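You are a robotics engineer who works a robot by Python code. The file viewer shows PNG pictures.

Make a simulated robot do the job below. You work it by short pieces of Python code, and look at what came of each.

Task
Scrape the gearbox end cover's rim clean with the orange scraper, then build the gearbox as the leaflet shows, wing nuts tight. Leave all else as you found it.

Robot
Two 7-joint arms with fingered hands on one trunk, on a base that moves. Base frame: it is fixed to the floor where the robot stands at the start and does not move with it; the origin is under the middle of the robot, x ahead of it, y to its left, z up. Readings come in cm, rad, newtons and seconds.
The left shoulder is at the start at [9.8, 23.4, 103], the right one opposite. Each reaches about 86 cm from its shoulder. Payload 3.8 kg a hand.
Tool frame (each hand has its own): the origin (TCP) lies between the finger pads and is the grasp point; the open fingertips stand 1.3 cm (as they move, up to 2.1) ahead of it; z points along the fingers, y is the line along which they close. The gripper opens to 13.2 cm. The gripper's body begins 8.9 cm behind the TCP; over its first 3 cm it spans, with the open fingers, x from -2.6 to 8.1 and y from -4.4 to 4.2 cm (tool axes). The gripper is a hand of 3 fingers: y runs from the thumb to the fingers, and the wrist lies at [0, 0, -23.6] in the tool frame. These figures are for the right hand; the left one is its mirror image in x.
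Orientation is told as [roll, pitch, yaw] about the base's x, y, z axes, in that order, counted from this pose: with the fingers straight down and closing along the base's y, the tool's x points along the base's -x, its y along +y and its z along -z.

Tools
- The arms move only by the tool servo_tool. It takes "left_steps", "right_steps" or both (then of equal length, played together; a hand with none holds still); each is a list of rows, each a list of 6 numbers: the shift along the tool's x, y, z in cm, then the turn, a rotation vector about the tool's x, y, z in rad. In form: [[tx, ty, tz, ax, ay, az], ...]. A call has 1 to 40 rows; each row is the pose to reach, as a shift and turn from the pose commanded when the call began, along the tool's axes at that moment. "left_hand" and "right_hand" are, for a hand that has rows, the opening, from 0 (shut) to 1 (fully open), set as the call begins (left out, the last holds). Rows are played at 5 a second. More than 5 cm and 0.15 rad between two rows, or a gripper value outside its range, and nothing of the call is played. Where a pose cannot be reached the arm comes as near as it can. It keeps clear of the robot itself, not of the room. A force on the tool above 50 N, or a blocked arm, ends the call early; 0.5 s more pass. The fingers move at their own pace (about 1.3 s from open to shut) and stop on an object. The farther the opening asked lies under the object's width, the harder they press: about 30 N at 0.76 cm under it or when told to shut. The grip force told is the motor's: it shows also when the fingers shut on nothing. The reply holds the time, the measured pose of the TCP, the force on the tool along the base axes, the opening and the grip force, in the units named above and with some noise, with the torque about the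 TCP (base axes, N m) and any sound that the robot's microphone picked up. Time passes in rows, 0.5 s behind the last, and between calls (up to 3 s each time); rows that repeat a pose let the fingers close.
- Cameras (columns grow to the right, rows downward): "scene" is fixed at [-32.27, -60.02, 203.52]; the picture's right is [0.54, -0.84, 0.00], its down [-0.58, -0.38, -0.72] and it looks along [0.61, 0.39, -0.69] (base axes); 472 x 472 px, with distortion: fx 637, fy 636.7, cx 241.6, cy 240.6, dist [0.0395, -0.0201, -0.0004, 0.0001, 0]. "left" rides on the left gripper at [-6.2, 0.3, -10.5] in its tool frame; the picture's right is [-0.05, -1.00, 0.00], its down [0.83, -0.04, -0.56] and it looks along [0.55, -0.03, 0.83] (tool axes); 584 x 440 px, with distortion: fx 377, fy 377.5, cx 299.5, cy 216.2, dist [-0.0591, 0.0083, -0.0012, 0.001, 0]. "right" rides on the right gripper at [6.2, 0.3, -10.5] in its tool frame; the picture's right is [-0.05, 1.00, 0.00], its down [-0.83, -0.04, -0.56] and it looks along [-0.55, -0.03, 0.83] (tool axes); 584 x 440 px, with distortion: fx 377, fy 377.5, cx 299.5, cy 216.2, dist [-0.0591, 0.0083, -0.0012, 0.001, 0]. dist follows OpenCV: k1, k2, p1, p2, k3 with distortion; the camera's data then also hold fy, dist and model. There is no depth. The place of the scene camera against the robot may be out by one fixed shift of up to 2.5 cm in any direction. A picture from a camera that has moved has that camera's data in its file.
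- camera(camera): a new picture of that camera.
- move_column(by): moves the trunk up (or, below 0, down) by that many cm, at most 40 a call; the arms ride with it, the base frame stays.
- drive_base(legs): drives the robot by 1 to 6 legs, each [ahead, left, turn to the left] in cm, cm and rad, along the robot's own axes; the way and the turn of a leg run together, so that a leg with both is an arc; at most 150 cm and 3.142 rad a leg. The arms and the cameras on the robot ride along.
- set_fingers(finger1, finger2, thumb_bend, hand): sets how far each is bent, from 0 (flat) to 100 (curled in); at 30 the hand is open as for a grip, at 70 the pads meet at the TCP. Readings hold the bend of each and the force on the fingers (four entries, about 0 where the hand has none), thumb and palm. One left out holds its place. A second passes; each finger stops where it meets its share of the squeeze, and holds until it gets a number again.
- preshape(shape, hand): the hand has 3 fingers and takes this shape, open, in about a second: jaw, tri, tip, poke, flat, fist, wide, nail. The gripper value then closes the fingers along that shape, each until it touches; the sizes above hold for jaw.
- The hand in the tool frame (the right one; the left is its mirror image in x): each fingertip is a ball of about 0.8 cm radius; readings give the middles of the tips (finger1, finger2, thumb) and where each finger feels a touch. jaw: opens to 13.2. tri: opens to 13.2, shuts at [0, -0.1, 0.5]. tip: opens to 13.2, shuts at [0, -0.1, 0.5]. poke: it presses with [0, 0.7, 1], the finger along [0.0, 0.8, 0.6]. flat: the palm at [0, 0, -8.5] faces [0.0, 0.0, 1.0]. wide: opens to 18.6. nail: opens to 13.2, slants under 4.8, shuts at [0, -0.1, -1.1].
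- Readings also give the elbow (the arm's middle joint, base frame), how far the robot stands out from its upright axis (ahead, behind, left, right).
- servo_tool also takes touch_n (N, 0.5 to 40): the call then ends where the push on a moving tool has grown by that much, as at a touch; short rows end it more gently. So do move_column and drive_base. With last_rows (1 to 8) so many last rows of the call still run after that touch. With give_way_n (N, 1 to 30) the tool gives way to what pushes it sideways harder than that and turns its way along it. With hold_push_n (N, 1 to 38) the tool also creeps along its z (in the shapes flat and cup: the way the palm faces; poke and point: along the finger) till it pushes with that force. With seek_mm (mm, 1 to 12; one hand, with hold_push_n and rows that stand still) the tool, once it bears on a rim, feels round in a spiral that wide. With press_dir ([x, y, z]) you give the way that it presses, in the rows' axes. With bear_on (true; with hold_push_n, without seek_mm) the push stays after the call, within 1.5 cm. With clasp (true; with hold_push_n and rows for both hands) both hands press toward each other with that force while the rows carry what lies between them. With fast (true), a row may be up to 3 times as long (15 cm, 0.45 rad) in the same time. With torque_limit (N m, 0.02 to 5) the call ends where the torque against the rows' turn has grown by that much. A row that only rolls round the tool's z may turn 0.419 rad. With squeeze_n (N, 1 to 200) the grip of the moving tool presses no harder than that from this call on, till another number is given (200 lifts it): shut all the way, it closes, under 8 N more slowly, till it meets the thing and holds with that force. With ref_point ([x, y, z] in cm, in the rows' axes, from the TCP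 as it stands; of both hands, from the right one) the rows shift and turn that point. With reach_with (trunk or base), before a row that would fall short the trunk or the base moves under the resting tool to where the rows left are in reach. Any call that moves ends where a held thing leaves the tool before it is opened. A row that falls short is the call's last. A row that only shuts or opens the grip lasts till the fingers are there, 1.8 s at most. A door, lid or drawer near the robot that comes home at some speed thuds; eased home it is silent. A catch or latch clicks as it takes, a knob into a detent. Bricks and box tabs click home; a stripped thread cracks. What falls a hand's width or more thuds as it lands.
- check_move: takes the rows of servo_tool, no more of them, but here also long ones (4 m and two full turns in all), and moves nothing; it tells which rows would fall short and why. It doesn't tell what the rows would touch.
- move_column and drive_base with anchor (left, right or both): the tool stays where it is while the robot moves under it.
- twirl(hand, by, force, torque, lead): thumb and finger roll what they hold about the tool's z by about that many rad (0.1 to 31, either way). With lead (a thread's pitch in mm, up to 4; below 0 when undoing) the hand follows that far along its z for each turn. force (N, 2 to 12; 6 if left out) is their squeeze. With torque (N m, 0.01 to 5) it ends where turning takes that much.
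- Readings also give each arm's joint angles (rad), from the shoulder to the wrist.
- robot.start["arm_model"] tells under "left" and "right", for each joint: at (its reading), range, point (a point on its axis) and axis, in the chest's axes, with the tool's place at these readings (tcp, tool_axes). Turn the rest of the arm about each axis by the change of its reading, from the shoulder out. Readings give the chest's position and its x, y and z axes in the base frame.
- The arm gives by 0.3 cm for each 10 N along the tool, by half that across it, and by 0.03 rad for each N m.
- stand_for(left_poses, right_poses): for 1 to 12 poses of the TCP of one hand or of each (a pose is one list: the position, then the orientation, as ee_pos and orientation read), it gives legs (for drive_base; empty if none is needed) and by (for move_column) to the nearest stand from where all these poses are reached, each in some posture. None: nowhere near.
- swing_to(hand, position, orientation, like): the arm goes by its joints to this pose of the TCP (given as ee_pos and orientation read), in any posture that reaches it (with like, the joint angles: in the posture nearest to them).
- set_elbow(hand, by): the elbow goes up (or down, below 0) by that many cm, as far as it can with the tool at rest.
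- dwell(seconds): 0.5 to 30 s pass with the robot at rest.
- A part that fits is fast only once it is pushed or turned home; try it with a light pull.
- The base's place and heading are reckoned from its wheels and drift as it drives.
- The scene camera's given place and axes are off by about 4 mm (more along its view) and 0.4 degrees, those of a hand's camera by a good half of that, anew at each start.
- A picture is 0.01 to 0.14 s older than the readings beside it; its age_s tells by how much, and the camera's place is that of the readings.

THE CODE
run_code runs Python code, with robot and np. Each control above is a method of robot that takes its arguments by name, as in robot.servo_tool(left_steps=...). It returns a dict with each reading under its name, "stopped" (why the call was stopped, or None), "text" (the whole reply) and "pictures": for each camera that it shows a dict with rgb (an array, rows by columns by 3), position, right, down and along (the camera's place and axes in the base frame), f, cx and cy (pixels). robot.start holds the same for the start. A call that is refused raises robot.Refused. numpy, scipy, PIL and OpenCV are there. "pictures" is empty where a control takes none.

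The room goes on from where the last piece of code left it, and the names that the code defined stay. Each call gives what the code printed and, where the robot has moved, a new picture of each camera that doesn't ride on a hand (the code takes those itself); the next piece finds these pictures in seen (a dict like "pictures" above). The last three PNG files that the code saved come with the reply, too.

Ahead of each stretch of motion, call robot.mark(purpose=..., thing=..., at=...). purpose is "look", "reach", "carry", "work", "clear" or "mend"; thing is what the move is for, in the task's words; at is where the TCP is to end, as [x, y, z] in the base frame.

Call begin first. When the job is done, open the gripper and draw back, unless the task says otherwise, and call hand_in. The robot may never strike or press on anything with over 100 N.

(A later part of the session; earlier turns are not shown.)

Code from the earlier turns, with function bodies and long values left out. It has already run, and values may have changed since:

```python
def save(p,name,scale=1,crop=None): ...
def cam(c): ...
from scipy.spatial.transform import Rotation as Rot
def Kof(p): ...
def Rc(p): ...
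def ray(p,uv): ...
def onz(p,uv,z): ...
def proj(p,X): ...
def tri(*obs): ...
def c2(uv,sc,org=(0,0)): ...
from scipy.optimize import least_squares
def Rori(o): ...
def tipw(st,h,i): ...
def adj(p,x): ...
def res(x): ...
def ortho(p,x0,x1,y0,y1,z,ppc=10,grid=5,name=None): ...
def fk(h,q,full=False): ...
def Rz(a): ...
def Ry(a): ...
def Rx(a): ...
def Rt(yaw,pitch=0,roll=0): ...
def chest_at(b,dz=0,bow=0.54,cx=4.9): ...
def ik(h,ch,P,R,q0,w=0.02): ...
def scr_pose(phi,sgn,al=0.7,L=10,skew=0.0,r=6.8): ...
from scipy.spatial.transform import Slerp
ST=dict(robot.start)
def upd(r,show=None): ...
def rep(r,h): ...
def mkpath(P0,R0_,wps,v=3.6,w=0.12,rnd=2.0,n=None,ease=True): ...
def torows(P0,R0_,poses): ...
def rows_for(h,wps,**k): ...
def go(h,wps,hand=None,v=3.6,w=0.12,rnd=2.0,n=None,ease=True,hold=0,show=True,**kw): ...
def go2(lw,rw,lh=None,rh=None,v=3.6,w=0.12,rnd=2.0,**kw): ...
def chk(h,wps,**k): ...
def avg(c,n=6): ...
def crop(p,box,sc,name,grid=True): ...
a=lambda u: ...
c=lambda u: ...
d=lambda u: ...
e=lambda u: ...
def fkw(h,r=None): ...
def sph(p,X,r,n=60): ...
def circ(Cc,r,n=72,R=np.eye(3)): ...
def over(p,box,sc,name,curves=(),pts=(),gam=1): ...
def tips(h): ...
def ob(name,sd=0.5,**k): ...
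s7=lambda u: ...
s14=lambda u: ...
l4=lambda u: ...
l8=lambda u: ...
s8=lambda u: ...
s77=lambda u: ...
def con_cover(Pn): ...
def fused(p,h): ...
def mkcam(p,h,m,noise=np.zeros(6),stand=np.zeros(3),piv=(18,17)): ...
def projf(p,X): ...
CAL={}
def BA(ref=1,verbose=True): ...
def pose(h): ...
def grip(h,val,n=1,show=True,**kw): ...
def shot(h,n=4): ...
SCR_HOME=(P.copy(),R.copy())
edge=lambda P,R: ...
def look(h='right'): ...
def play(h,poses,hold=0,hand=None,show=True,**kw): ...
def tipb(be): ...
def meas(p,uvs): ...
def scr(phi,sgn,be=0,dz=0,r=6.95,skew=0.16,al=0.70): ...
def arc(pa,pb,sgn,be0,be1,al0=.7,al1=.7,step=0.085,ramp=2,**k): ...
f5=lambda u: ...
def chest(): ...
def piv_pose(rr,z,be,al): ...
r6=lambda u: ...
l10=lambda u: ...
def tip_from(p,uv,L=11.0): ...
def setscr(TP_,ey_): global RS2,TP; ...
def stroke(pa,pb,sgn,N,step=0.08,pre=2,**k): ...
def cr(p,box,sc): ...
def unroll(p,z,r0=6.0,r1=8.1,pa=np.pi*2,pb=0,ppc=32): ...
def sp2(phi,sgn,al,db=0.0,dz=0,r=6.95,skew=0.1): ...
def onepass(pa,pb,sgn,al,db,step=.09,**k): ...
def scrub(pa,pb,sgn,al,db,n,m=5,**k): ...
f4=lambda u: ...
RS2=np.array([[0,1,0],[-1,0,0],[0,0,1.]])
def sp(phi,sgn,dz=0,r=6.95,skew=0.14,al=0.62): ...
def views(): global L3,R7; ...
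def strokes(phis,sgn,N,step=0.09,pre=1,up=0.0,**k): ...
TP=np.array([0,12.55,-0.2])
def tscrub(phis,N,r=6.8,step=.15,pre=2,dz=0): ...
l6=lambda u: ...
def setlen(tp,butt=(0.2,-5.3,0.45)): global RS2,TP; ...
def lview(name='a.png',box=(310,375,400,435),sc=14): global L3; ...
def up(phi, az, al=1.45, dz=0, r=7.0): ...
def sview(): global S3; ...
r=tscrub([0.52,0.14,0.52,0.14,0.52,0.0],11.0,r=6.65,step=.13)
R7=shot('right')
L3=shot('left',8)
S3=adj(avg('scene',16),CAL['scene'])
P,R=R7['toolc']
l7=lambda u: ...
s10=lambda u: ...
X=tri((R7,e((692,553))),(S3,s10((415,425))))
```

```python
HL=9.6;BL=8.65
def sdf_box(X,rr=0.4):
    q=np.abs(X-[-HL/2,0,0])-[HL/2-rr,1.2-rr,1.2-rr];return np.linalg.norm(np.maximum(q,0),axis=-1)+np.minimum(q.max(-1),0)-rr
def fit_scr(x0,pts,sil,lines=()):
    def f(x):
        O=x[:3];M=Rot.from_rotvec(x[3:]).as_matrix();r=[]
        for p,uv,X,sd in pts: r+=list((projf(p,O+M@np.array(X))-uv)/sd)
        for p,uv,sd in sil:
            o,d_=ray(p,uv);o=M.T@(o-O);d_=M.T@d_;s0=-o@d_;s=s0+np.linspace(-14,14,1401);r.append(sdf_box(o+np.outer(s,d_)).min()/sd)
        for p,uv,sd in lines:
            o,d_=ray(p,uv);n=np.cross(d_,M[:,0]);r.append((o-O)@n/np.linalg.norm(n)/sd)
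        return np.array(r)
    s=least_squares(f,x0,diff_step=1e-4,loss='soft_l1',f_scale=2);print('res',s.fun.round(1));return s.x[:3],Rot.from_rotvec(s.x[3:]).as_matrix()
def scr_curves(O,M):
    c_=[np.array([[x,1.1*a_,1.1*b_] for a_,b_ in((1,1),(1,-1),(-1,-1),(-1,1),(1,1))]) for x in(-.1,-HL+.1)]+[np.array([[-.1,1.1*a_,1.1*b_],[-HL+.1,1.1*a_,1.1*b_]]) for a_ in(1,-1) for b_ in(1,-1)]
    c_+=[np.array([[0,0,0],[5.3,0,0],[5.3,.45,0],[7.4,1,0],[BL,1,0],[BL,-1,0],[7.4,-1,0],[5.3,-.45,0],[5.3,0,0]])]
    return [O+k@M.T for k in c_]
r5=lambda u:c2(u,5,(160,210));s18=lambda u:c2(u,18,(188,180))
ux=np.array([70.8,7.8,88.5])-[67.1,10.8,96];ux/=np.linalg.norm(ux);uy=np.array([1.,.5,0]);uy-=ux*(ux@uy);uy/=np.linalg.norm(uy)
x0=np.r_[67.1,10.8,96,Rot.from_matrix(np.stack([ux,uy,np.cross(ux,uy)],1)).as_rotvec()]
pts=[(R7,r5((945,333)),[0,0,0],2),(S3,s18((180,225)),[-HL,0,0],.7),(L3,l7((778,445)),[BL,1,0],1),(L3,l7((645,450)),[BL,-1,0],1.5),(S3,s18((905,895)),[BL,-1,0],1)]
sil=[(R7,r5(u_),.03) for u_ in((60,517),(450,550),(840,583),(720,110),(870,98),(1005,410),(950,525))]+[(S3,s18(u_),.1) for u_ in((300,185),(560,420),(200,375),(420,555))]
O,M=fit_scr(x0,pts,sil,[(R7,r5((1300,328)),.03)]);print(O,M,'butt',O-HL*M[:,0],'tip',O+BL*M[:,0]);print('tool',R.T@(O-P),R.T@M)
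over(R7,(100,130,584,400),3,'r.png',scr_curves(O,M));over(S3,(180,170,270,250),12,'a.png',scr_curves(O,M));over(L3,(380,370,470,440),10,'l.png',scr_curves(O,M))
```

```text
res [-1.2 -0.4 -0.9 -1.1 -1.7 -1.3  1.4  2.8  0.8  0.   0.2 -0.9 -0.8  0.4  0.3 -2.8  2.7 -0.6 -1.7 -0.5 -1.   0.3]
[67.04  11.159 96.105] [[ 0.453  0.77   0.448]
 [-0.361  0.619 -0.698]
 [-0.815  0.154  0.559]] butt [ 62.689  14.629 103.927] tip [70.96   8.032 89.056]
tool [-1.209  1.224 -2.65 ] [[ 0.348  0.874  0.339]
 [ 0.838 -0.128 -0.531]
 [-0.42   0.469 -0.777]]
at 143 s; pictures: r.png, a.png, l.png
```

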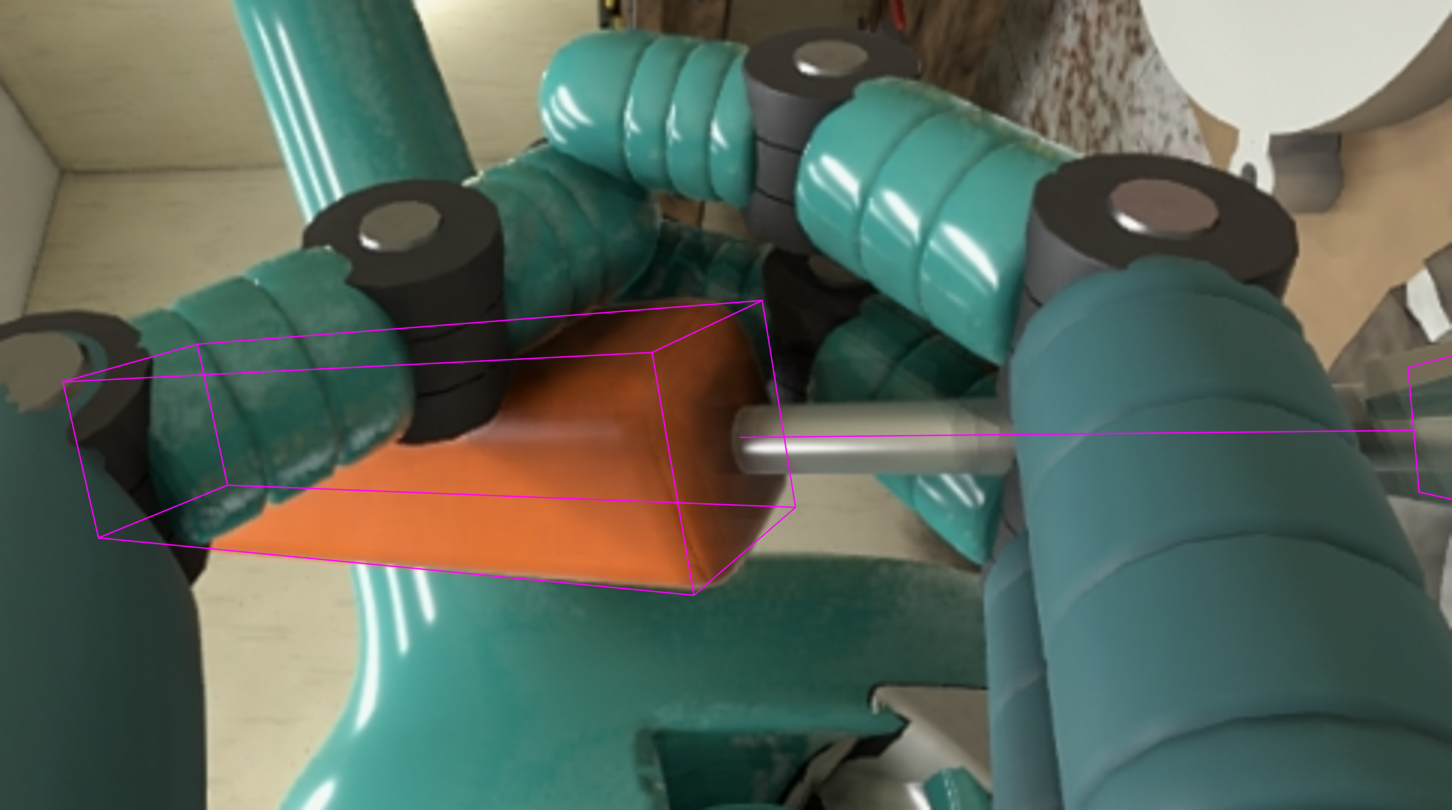

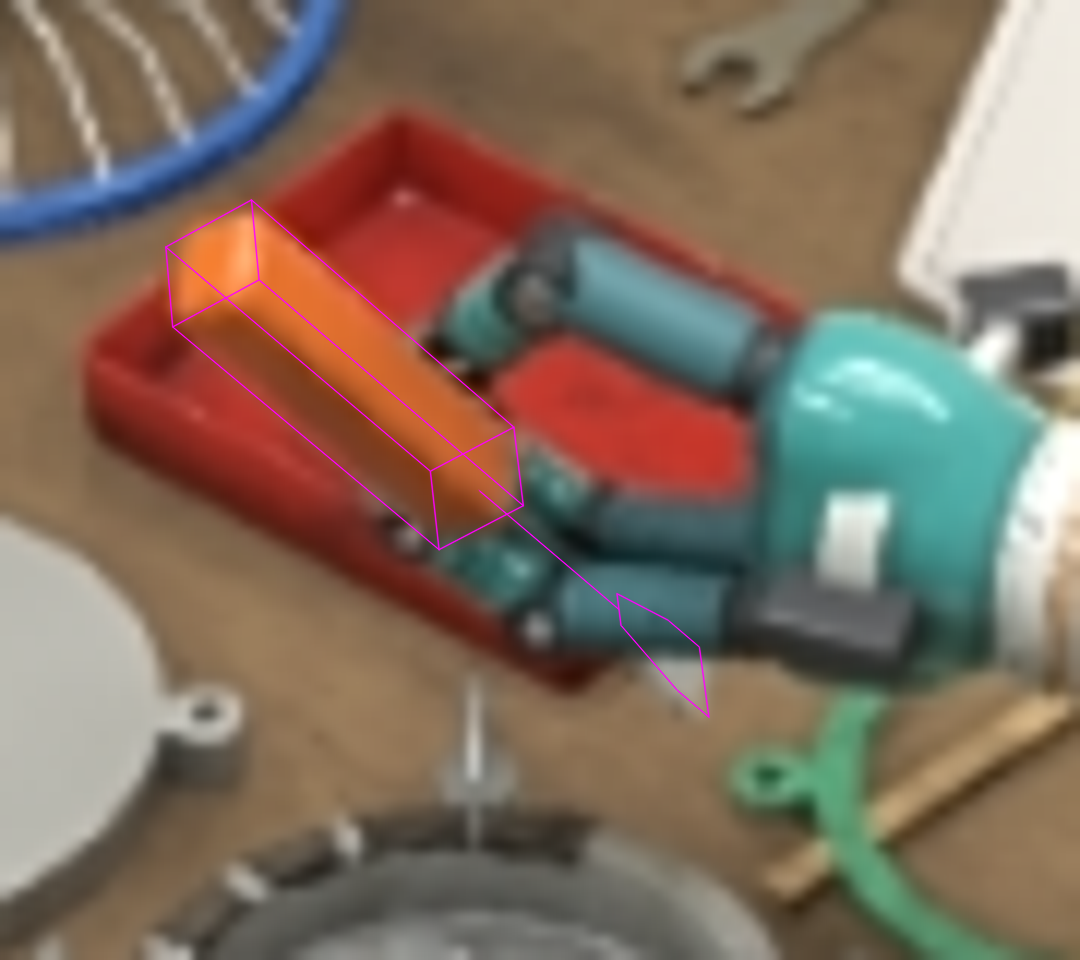

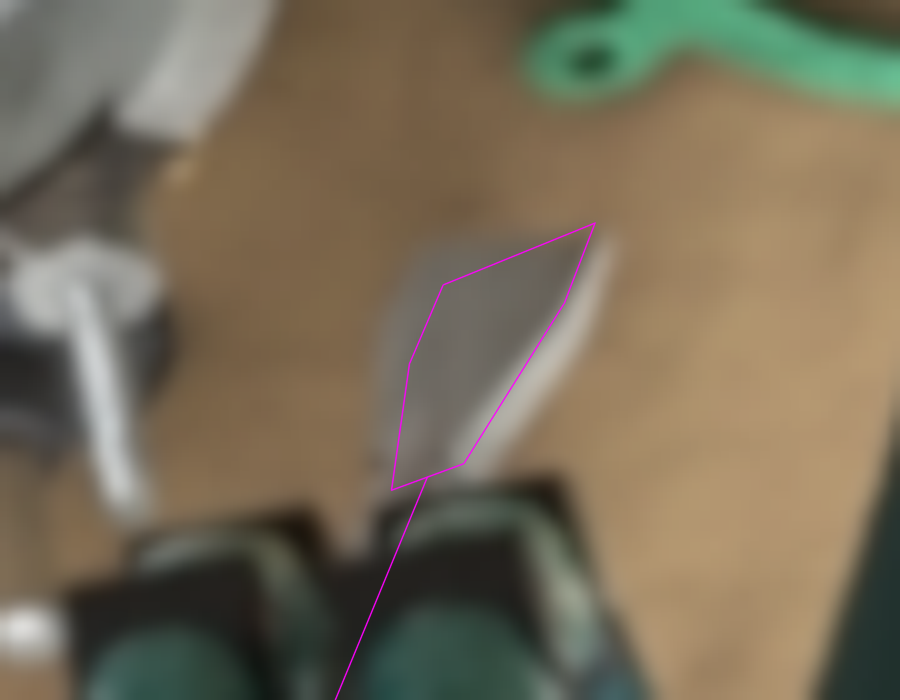

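```python
P,R=pose('right');Ot=R.T@(O-P);Mt=R.T@M
pts_t=np.array([Ot-HL*Mt[:,0],Ot+BL*Mt[:,0],Ot]);print(pts_t)
Rn=Rt(-2.29);Pn=np.array([51.6,-11.4,0])-Rn@pts_t[0];Pn[2]=80+3.0;print(Pn,Pn+pts_t@Rn.T)
sl=Slerp([0,1],Rot.from_matrix([R,Rn]))
wps=[(P+[0,-1,3.5],sl(.08).as_matrix()),(np.array([63,-3,99.]),sl(.65).as_matrix()),(Pn+[.5,1.5,9],Rn),(Pn+[0,0,1.3],Rn)]
pp=mkpath(P,R,wps,v=3.0,w=.1)
for p_,r_ in pp: print((p_+pts_t[:2]@r_.T).round(1).ravel())
print(robot.check_move(right_steps=torows(P,R,pp))['text'][:200])
```

```text
[[-4.492 -6.805  1.372]
 [ 1.867  8.478 -6.313]
 [-1.147  1.234 -2.67 ]]
[ 59.679 -12.503  83.   ] [[ 51.6   -11.4    81.628]
 [ 67.287 -16.683  89.313]
 [ 59.852 -14.179  85.67 ]]
[ 62.6  14.5 104.7  71.1   7.5  90.2]
[ 62.3  14.1 106.   71.5   6.5  92.2]
[ 61.7  13.1 106.5  71.7   4.7  93.7]
[ 60.9  11.9 106.1  71.7   2.8  94.5]
[ 60.2  10.5 105.5  71.7   0.9  95.1]
[ 59.5   9.1 104.9  71.7  -0.9  95.8]
[ 58.7   7.7 104.3  71.6  -2.7  96.5]
[ 58.    6.2 103.6  71.5  -4.3  97.2]
[ 57.4   4.7 102.9  71.4  -5.9  97.9]
[ 56.7   3.1 102.2  71.2  -7.4  98.7]
[ 56.    1.5 101.5  70.9  -8.8  99.4]
[ 55.4  -0.1 100.6  70.7 -10.1 100. ]
[ 54.8  -1.6  99.3  70.3 -11.2 100.1]
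[ 54.3  -3.1  97.7  70.  -12.1  99.9]
[ 53.7  -4.6  96.1  69.6 -12.9  99.6]
[ 53.2  -6.1  94.4  69.1 -13.6  99.3]
[ 52.7  -7.7  92.8  68.6 -14.3  98.9]
[ 52.3  -9.2  91.   68.  -14.9  98.3]
[ 52.  -10.2  88.8  67.7 -15.5  96.5]
[ 51.8 -10.8  86.1  67.5 -16.1  93.8]
[ 51.7 -11.2  84.   67.4 -16.5  91.7]
[ 51.6 -11.4  82.9  67.3 -16.7  90.6]
every row is in reach
right fingertips at the last pose, as now bent (base frame): [[60.7, -11.9, 84.5], [59.2, -13.8, 84.5], [59.5, -12.5, 84.9]]
at 143 s; pictures: scene
```

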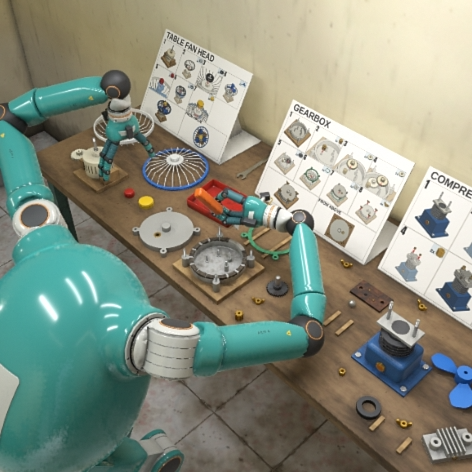

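```python
robot.mark(purpose='mend',thing='orange scraper',at=Pn.tolist())
r=play('right',pp);print(r.get('right_touch'))
if not r['stopped']:
    r=play('right',[(Pn+[0,0,dz],Rn) for dz in(.8,.4,0,-.3,-.6,-.9)],touch_n=1.5);print(r.get('right_touch'))
R7=shot('right');save(R7,'r.png',2)
```

```text
t 147.7 stopped: None
  right P [59.86, -12.78, 84.21] o [0.003, -0.008, -2.292] F [0.5, -0.4, -0.9] T [-0.01, -0.01, 0.02] open 0.01 grip 30.0 ff [11.5, 17.9, 0.0, 0.0, 5.0, 0.0] 
    tips [[1.14, -0.31, 0.15], [-1.21, -0.49, 0.02], [-0.04, 0.05, -0.24]] q [1.81, 1.272, -1.038, 2.014, 1.662, -1.677, 1.663] el [40.1, -34.92, 104.98]
  | right joints allow a turn about the tool's z of: [1.222, -4.538]
[[0.39, 3.59, -4.17], [-0.73, 2.47, -3.42], [-0.79, -1.28, -2.13]]
t 149.3 stopped: None
  right P [59.6, -12.47, 82.2] o [-0.004, 0.004, -2.292] F [-0.4, -0.2, 0.1] T [0.01, 0.01, 0.01] open 0.01 grip 29.7 ff [11.9, 17.7, 0.0, 0.0, 4.7, 0.0] 
    tips [[1.14, -0.31, 0.15], [-1.21, -0.49, 0.02], [-0.04, 0.05, -0.24]] q [1.766, 1.269, -1.049, 2.03, 1.625, -1.634, 1.669] el [39.99, -34.84, 103.75]
  | right joints allow a turn about the tool's z of: [1.222, -4.538]
[[0.42, 3.63, -4.21], [-0.69, 2.61, -3.51], [-0.79, -1.24, -2.08]]
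at 149 s; pictures: scene, r.png
```

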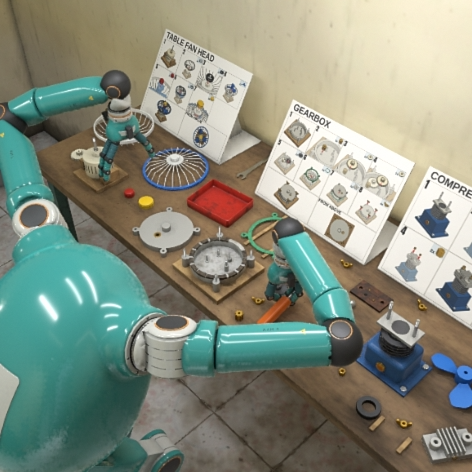

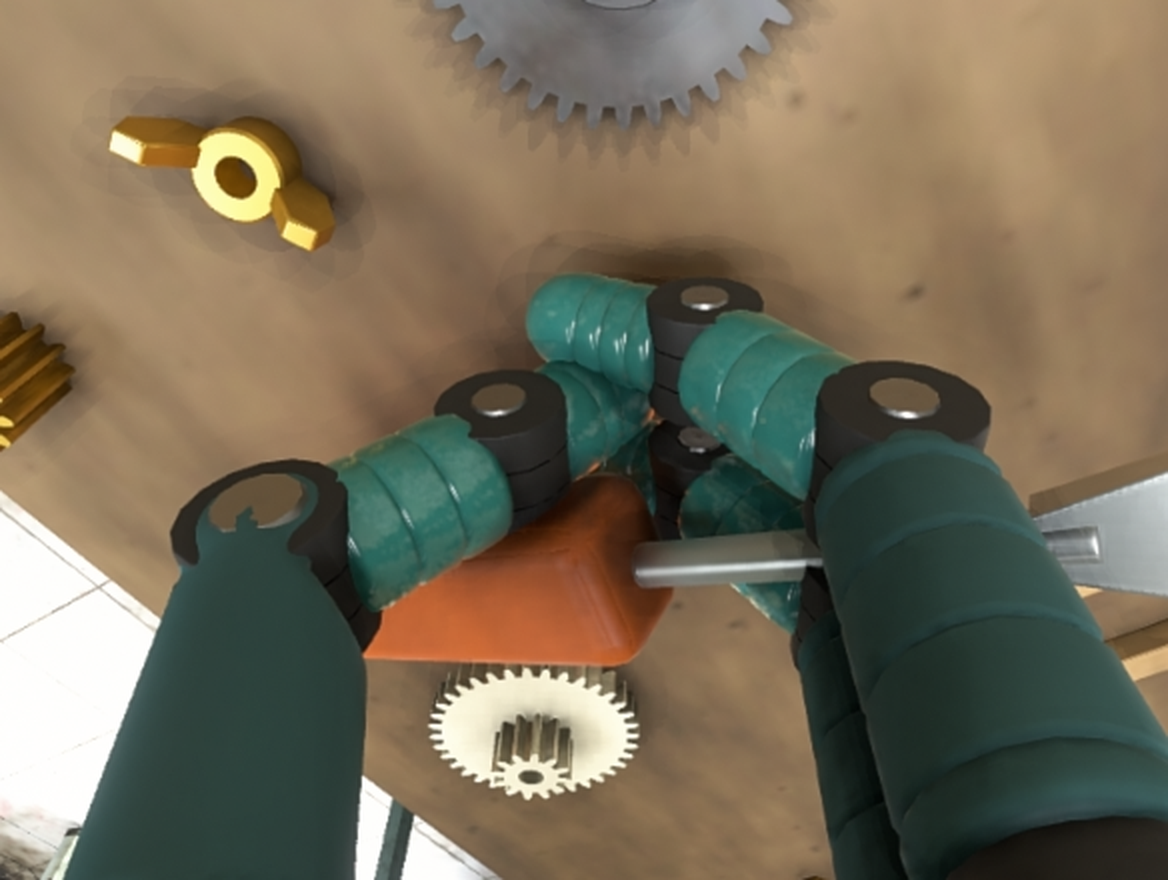

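```python
r=grip('right',0.42);print(r.get('right_touch'))
R7=shot('right');save(R7,'r.png',2);S3=adj(avg('scene',8),CAL['scene']);crop(S3,(235,265,335,355),10,'a.png')
```

```text
t 150.6 stopped: None
  right P [59.6, -12.47, 82.21] o [-0.004, 0.004, -2.293] F [0.8, 0.0, -0.5] T [0.02, 0.05, 0.0] open 6.43 grip 0.1 ff [2.0, 2.0, 0.1, 0.0, 0.0, 0.0] 
    tips [[1.25, 4.72, 0.41], [-1.19, 4.55, 0.35], [0.0, -3.79, 0.51]] q [1.766, 1.269, -1.049, 2.028, 1.627, -1.634, 1.669] el [39.99, -34.84, 103.75]
  | right joints allow a turn about the tool's z of: [1.222, -4.538]
[[0.3, 6.09, -5.0], [-0.44, 5.74, -4.79], None]
at 151 s; pictures: scene, r.png, a.png
```

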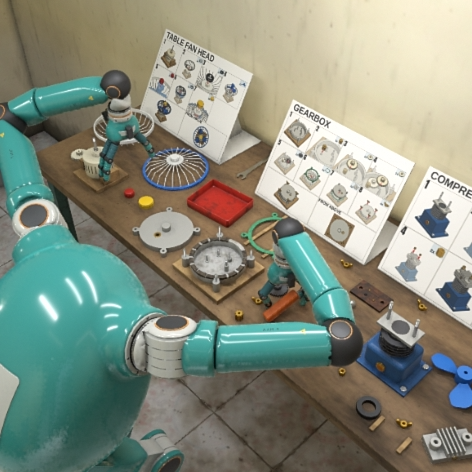

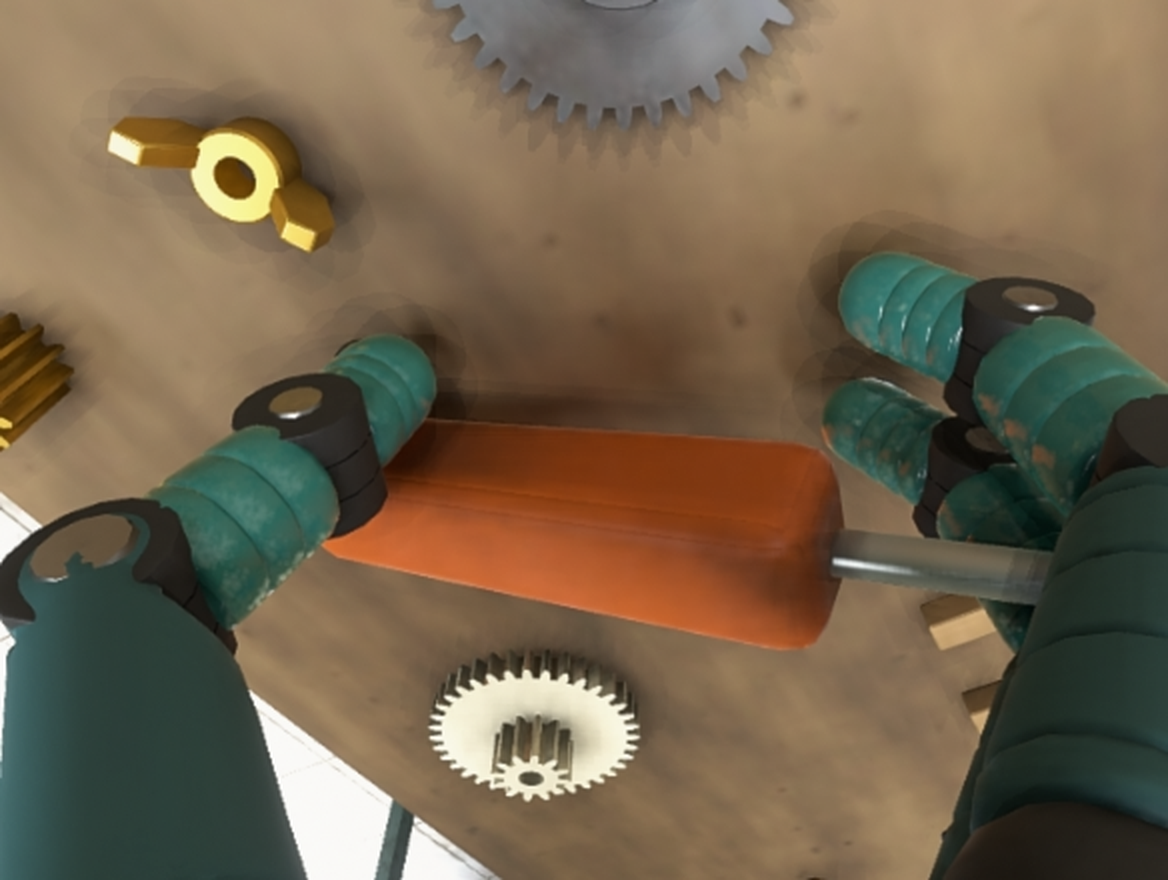

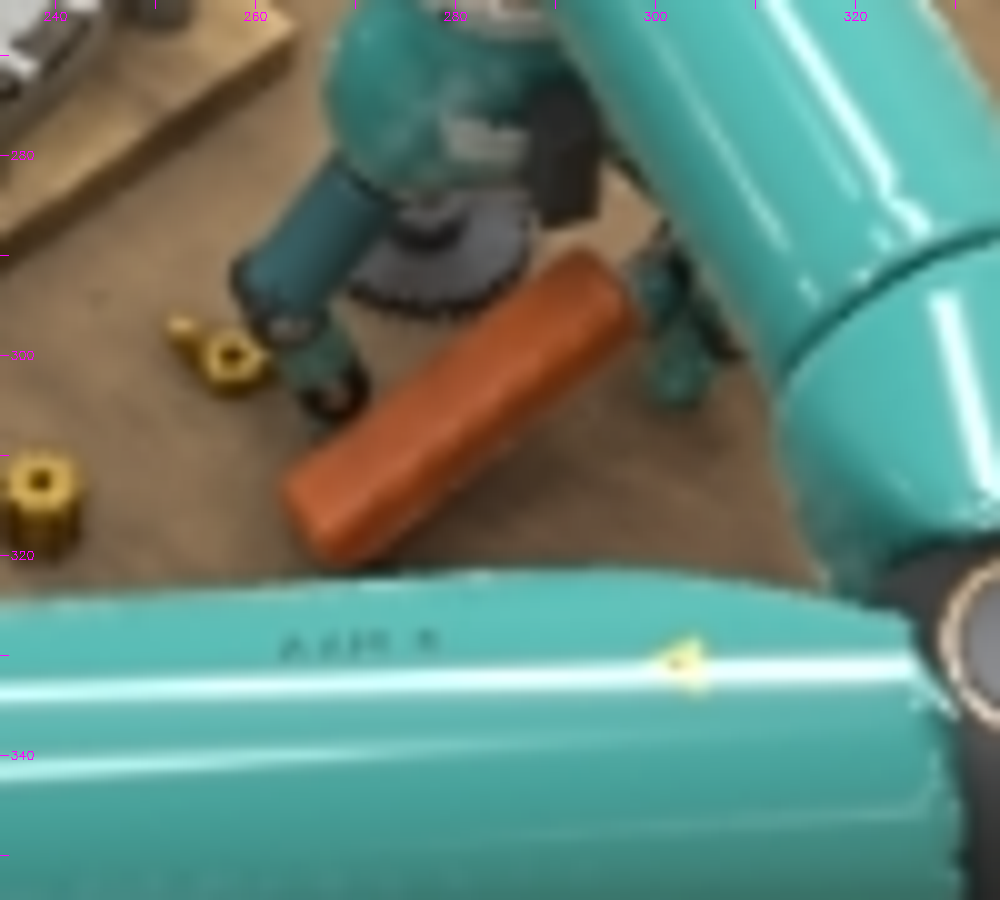

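```python
import inspect
S3=adj(avg('scene',8),CAL['scene']);save(S3,'s.png',2)
R7,P,R=look();save(R7,'r.png',2)
L3=shot('left');save(L3,'l.png',2)
print(P,R)
for k,v in ST.items():
    if k.startswith('right'): print(k,v)
```

```text
[ 59.648 -12.447  82.281] [[ 0.661  0.75   0.   ]
 [ 0.75  -0.661  0.006]
 [ 0.004 -0.004 -1.   ]]
right_ee_pos [59.6, -12.47, 82.21]
right_orientation [-0.004, 0.004, -2.293]
right_contact_force [0.8, 0.0, -0.5]
right_torque [0.02, 0.05, 0.0]
right_opening 6.43
right_finger_force 0.1
right_shape jaw
right_bend [47.0, 47.0, 53.0]
right_finger forces [2.0, 2.0, 0.1, 0.0, 0.0, 0.0]
right_fingertips [[1.25, 4.72, 0.41], [-1.19, 4.55, 0.35], [0.0, -3.79, 0.51]]
right_joint angles [1.766, 1.269, -1.049, 2.028, 1.627, -1.634, 1.669]
right_elbow [39.99, -34.84, 103.75]
right joints allow a turn about the tool's z of [1.222, -4.538]
right_mean force [-0.01, -0.17, -0.54]
right_touch [[0.3, 6.09, -5.0], [-0.44, 5.74, -4.79], None]
at 151 s; pictures: s.png, r.png, l.png
```

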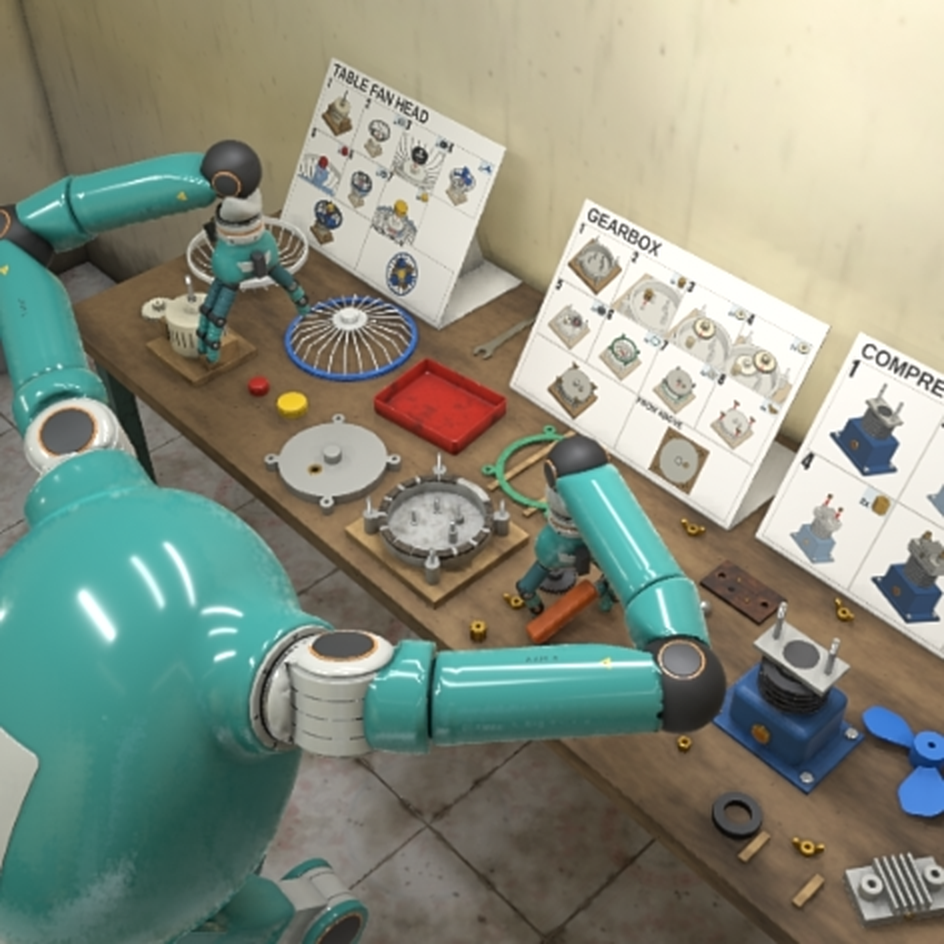

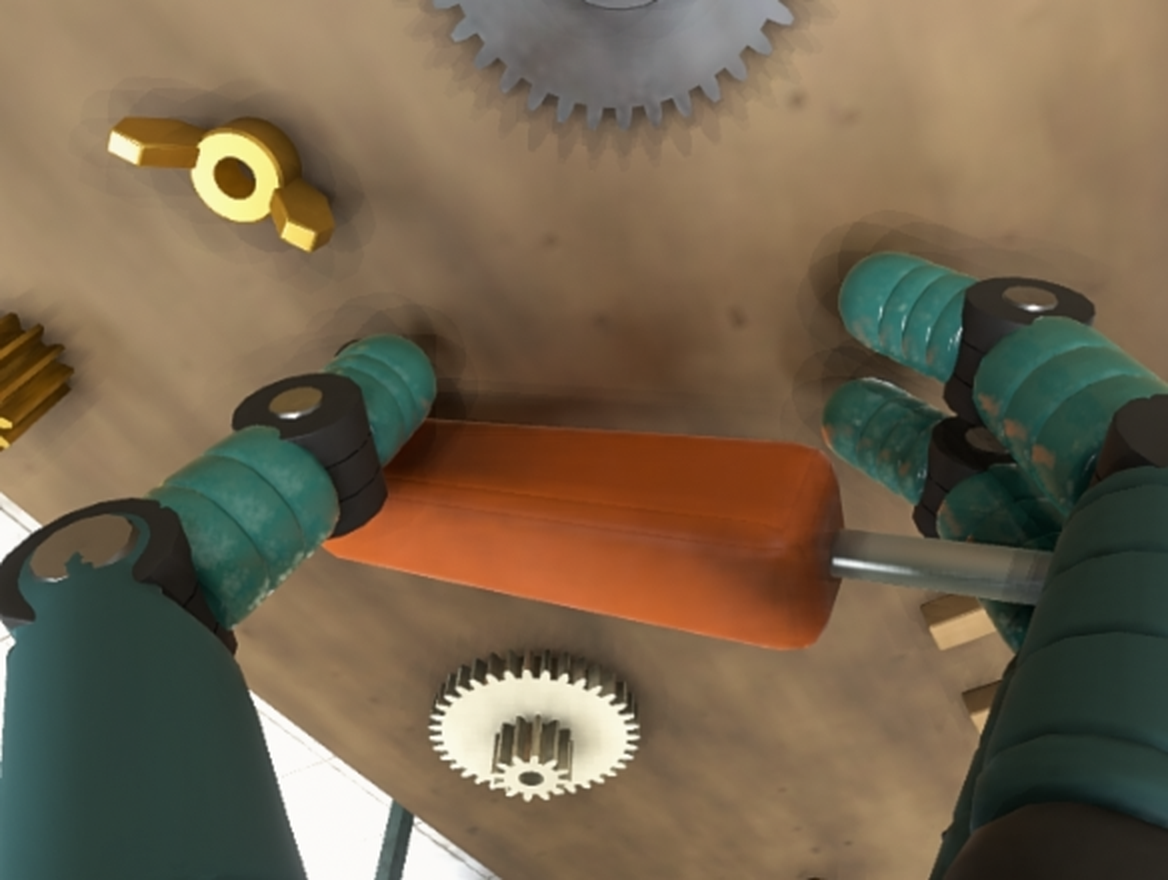

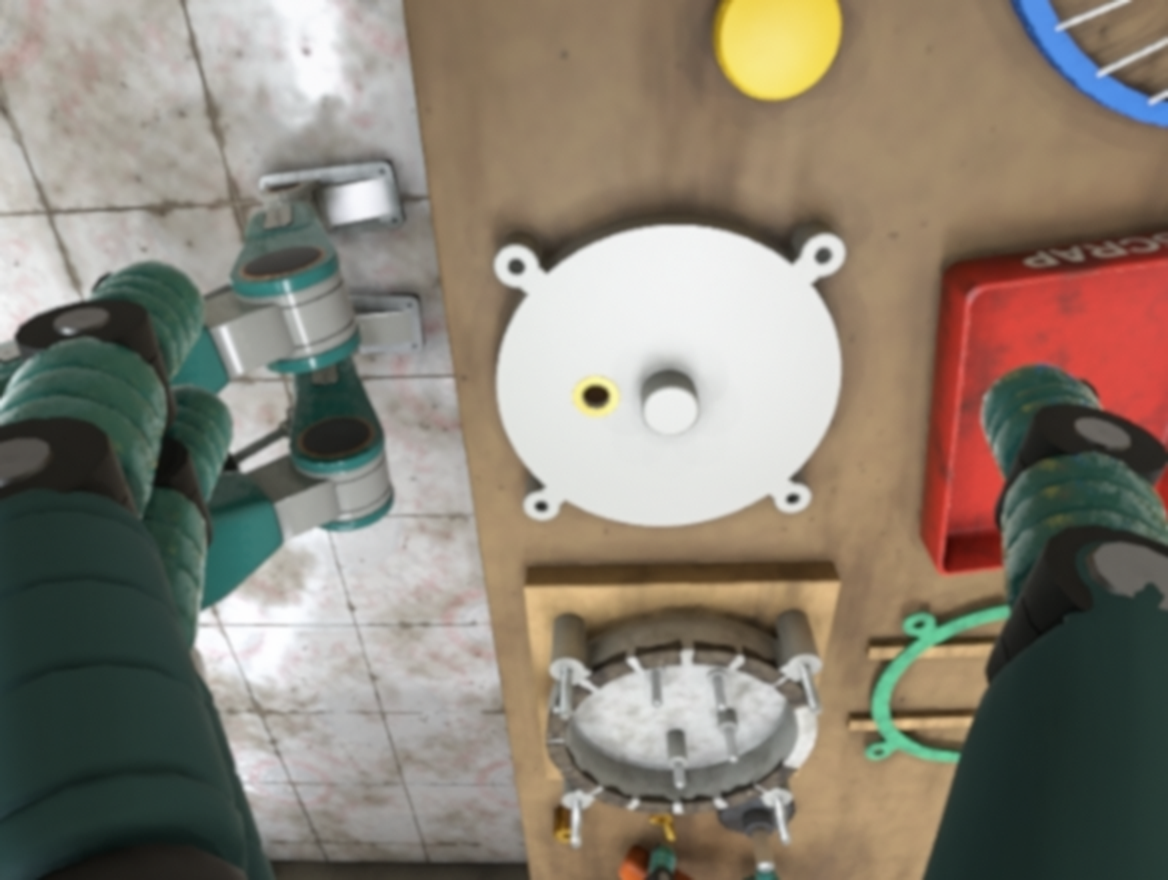

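```python
P,R=pose('right')
K=P+R@np.array([0,5.9,-4.9])
def yawabout(P,R,K,a): return K+Rz(a)@(P-K),Rz(a)@R
P1,R1=yawabout(P,R,K,0.08);P2,R2=yawabout(P,R,K,0.16)
P2=P2-R2[:,1]*0.4
robot.mark(purpose='mend',thing='orange scraper',at=P2.tolist())
r=go('right',[(P1,R1),(P2,R2)],hand=0.62,v=0.6,w=0.04,hold=1)
for k in ['right_finger forces','right_touch','right_fingertips']: print(k,ST[k])
R7,P,R=look();save(R7,'r.png',2)
```

```text
t 152.6 stopped: None
  right P [58.68, -13.16, 82.18] o [-0.003, 0.004, -2.127] F [0.0, 0.4, 0.7] T [0.05, -0.02, 0.0] open 8.24 grip 5.5 ff [1.7, 1.8, 0.0, 0.1, 0.1, 0.1] 
    tips [[1.24, 4.94, 0.47], [-1.28, 4.88, 0.46], [-0.01, -4.93, 0.48]] q [1.747, 1.302, -1.035, 2.065, 1.632, -1.63, 1.504] el [38.92, -35.38, 103.95]
  | right joints allow a turn about the tool's z of: [1.396, -4.363]
right_finger forces [1.7, 1.8, 0.0, 0.1, 0.1, 0.1]
right_touch [[0.3, 6.0, -4.97], [-0.46, 5.82, -4.79], None]
right_fingertips [[1.24, 4.94, 0.47], [-1.28, 4.88, 0.46], [-0.01, -4.93, 0.48]]
at 153 s; pictures: scene, r.png
```

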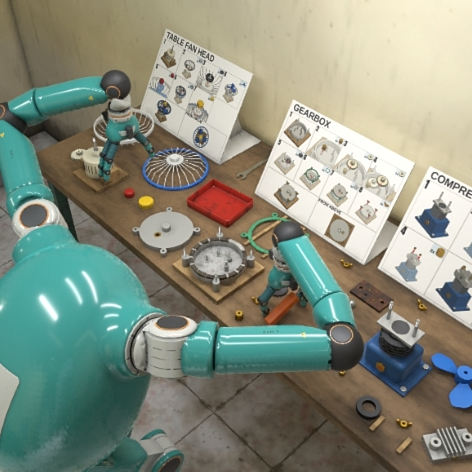

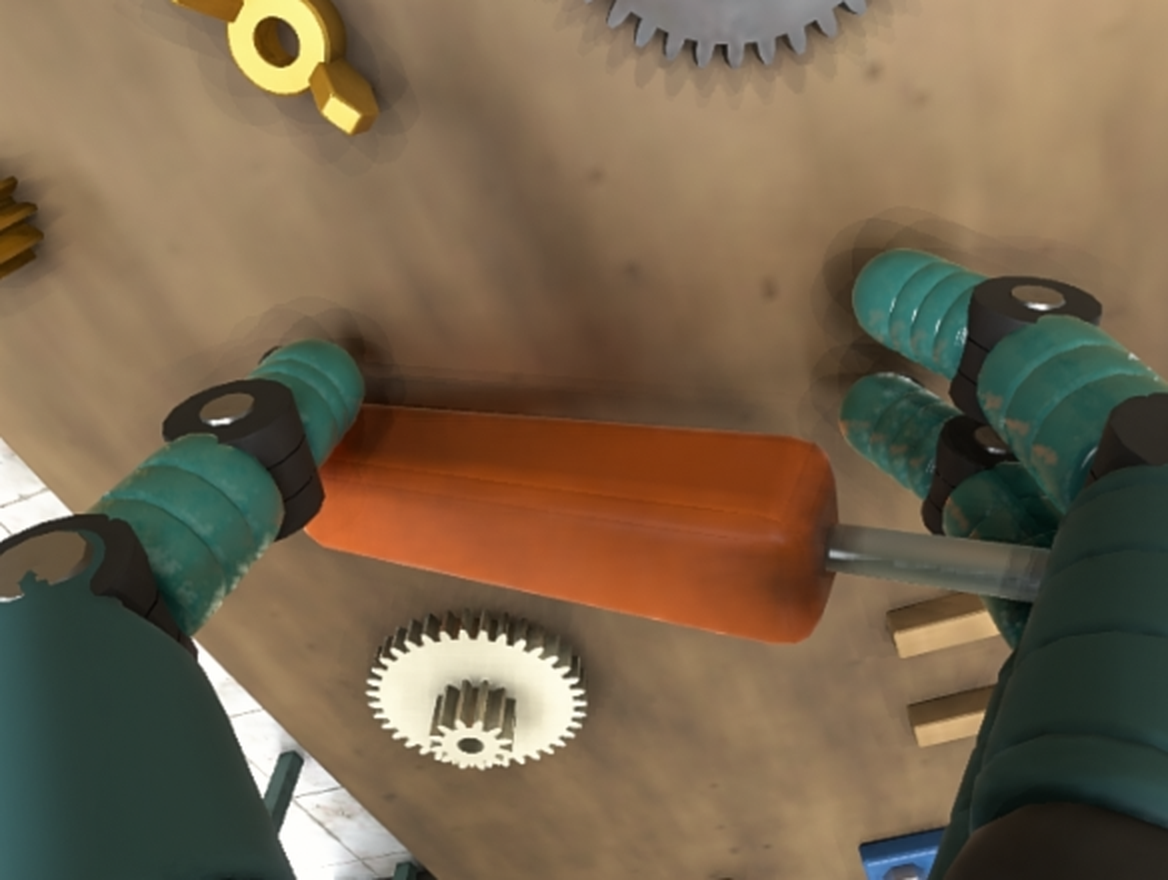

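```python
S3=adj(avg('scene',10),CAL['scene']);crop(S3,(245,255,335,335),11,'s.png')
L3=shot('left',8);crop(L3,(260,370,420,440),7,'l.png')
print(SCR_HOME)
```

```text
(array([ 58.299, -13.718,  81.735]), array([[-0.941,  0.339,  0.001],
       [ 0.339,  0.941,  0.009],
       [ 0.002,  0.009, -1.   ]]))
at 153 s; pictures: s.png, l.png
```

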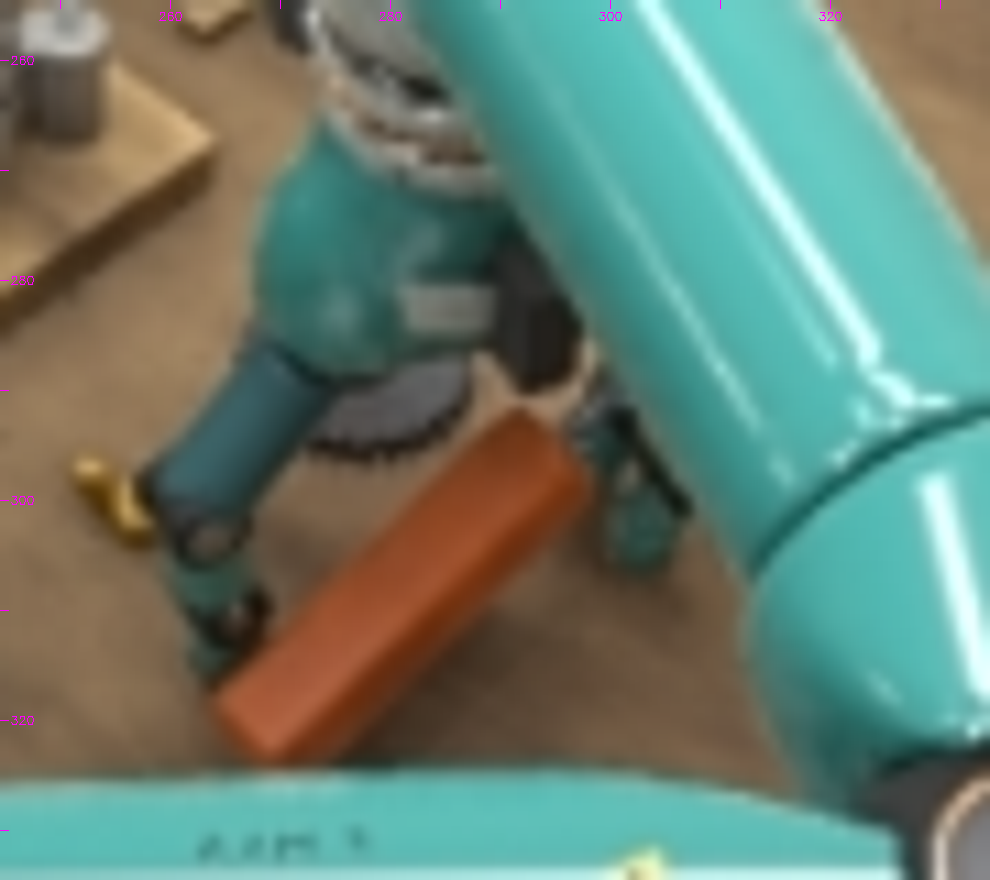

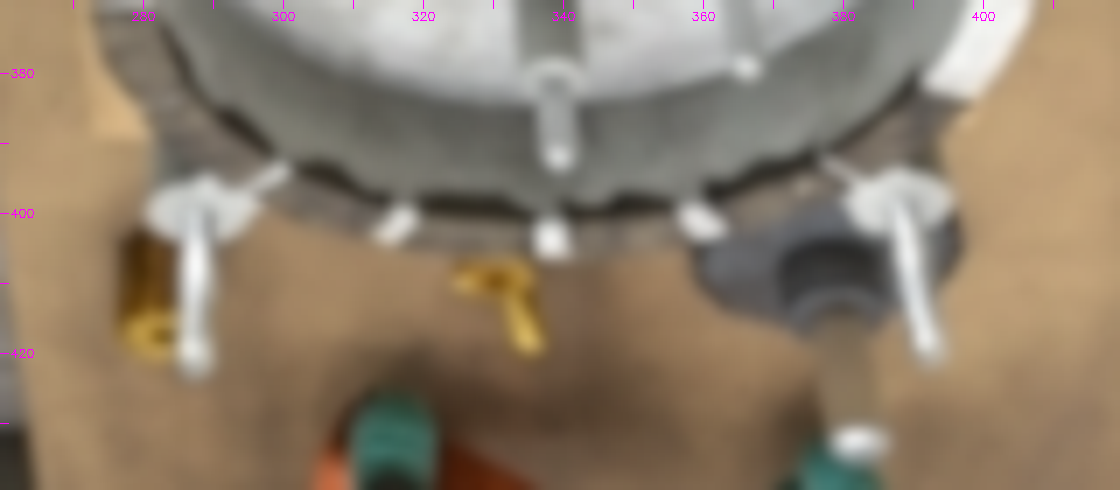

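```python
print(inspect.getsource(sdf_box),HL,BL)
sc_=lambda u:c2(u,11,(245,255))
sil=[(R7,e(u),.03) for u in [(370,405),(600,420),(790,437),(330,546),(560,602),(770,642),(836,500),(826,600),(305,525)]]+[(S3,sc_(u),.1) for u in [(215,708),(370,550),(520,408),(592,482),(450,630),(330,750),(250,750)]]
ln=[(R7,e(u),.03) for u in[(840,548),(1040,574)]]
P,R=pose('right')
O0=P+R@np.array([-0.8,3.2,-3]);ex=R@np.array([3.2,9.2,-4.]);ex/=np.linalg.norm(ex)
for roll in (0,0.5):
    ey=np.cross([0,0,1],ex);ey/=np.linalg.norm(ey);M0=np.c_[ex,ey,np.cross(ex,ey)]@Rx(roll)
    O,M=fit_scr(np.r_[O0,Rot.from_matrix(M0).as_rotvec()],[],sil,ln)
    print(O,M,'tool O',R.T@(O-P),'tool ex',R.T@M[:,0],'butt',O-HL*M[:,0])
    cs=np.array([O+M@np.array([-HL,a_*1.2,b_*1.2]) for a_ in(1,-1) for b_ in (1,-1)]);print(cs[:,2])
over(R7,(0,0,584,440),2,'r.png',scr_curves(O,M));over(S3,(245,255,335,335),11,'s.png',scr_curves(O,M))
```

```text
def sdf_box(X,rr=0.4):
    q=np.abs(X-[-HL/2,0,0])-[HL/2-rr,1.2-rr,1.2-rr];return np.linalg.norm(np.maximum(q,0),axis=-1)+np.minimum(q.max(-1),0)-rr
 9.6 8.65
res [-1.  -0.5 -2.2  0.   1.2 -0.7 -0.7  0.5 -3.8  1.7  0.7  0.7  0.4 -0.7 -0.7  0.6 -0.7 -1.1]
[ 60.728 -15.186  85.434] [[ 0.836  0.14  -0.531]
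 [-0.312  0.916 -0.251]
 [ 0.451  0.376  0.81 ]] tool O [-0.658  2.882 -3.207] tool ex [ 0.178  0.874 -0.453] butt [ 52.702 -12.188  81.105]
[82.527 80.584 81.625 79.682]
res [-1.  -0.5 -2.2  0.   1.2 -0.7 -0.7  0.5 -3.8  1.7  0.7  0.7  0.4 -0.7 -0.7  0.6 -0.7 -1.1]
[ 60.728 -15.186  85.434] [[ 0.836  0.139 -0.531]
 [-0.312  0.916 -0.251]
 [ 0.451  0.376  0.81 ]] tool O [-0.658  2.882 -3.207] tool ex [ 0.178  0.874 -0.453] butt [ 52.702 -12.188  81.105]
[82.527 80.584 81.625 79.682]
at 153 s; pictures: r.png, s.png
```

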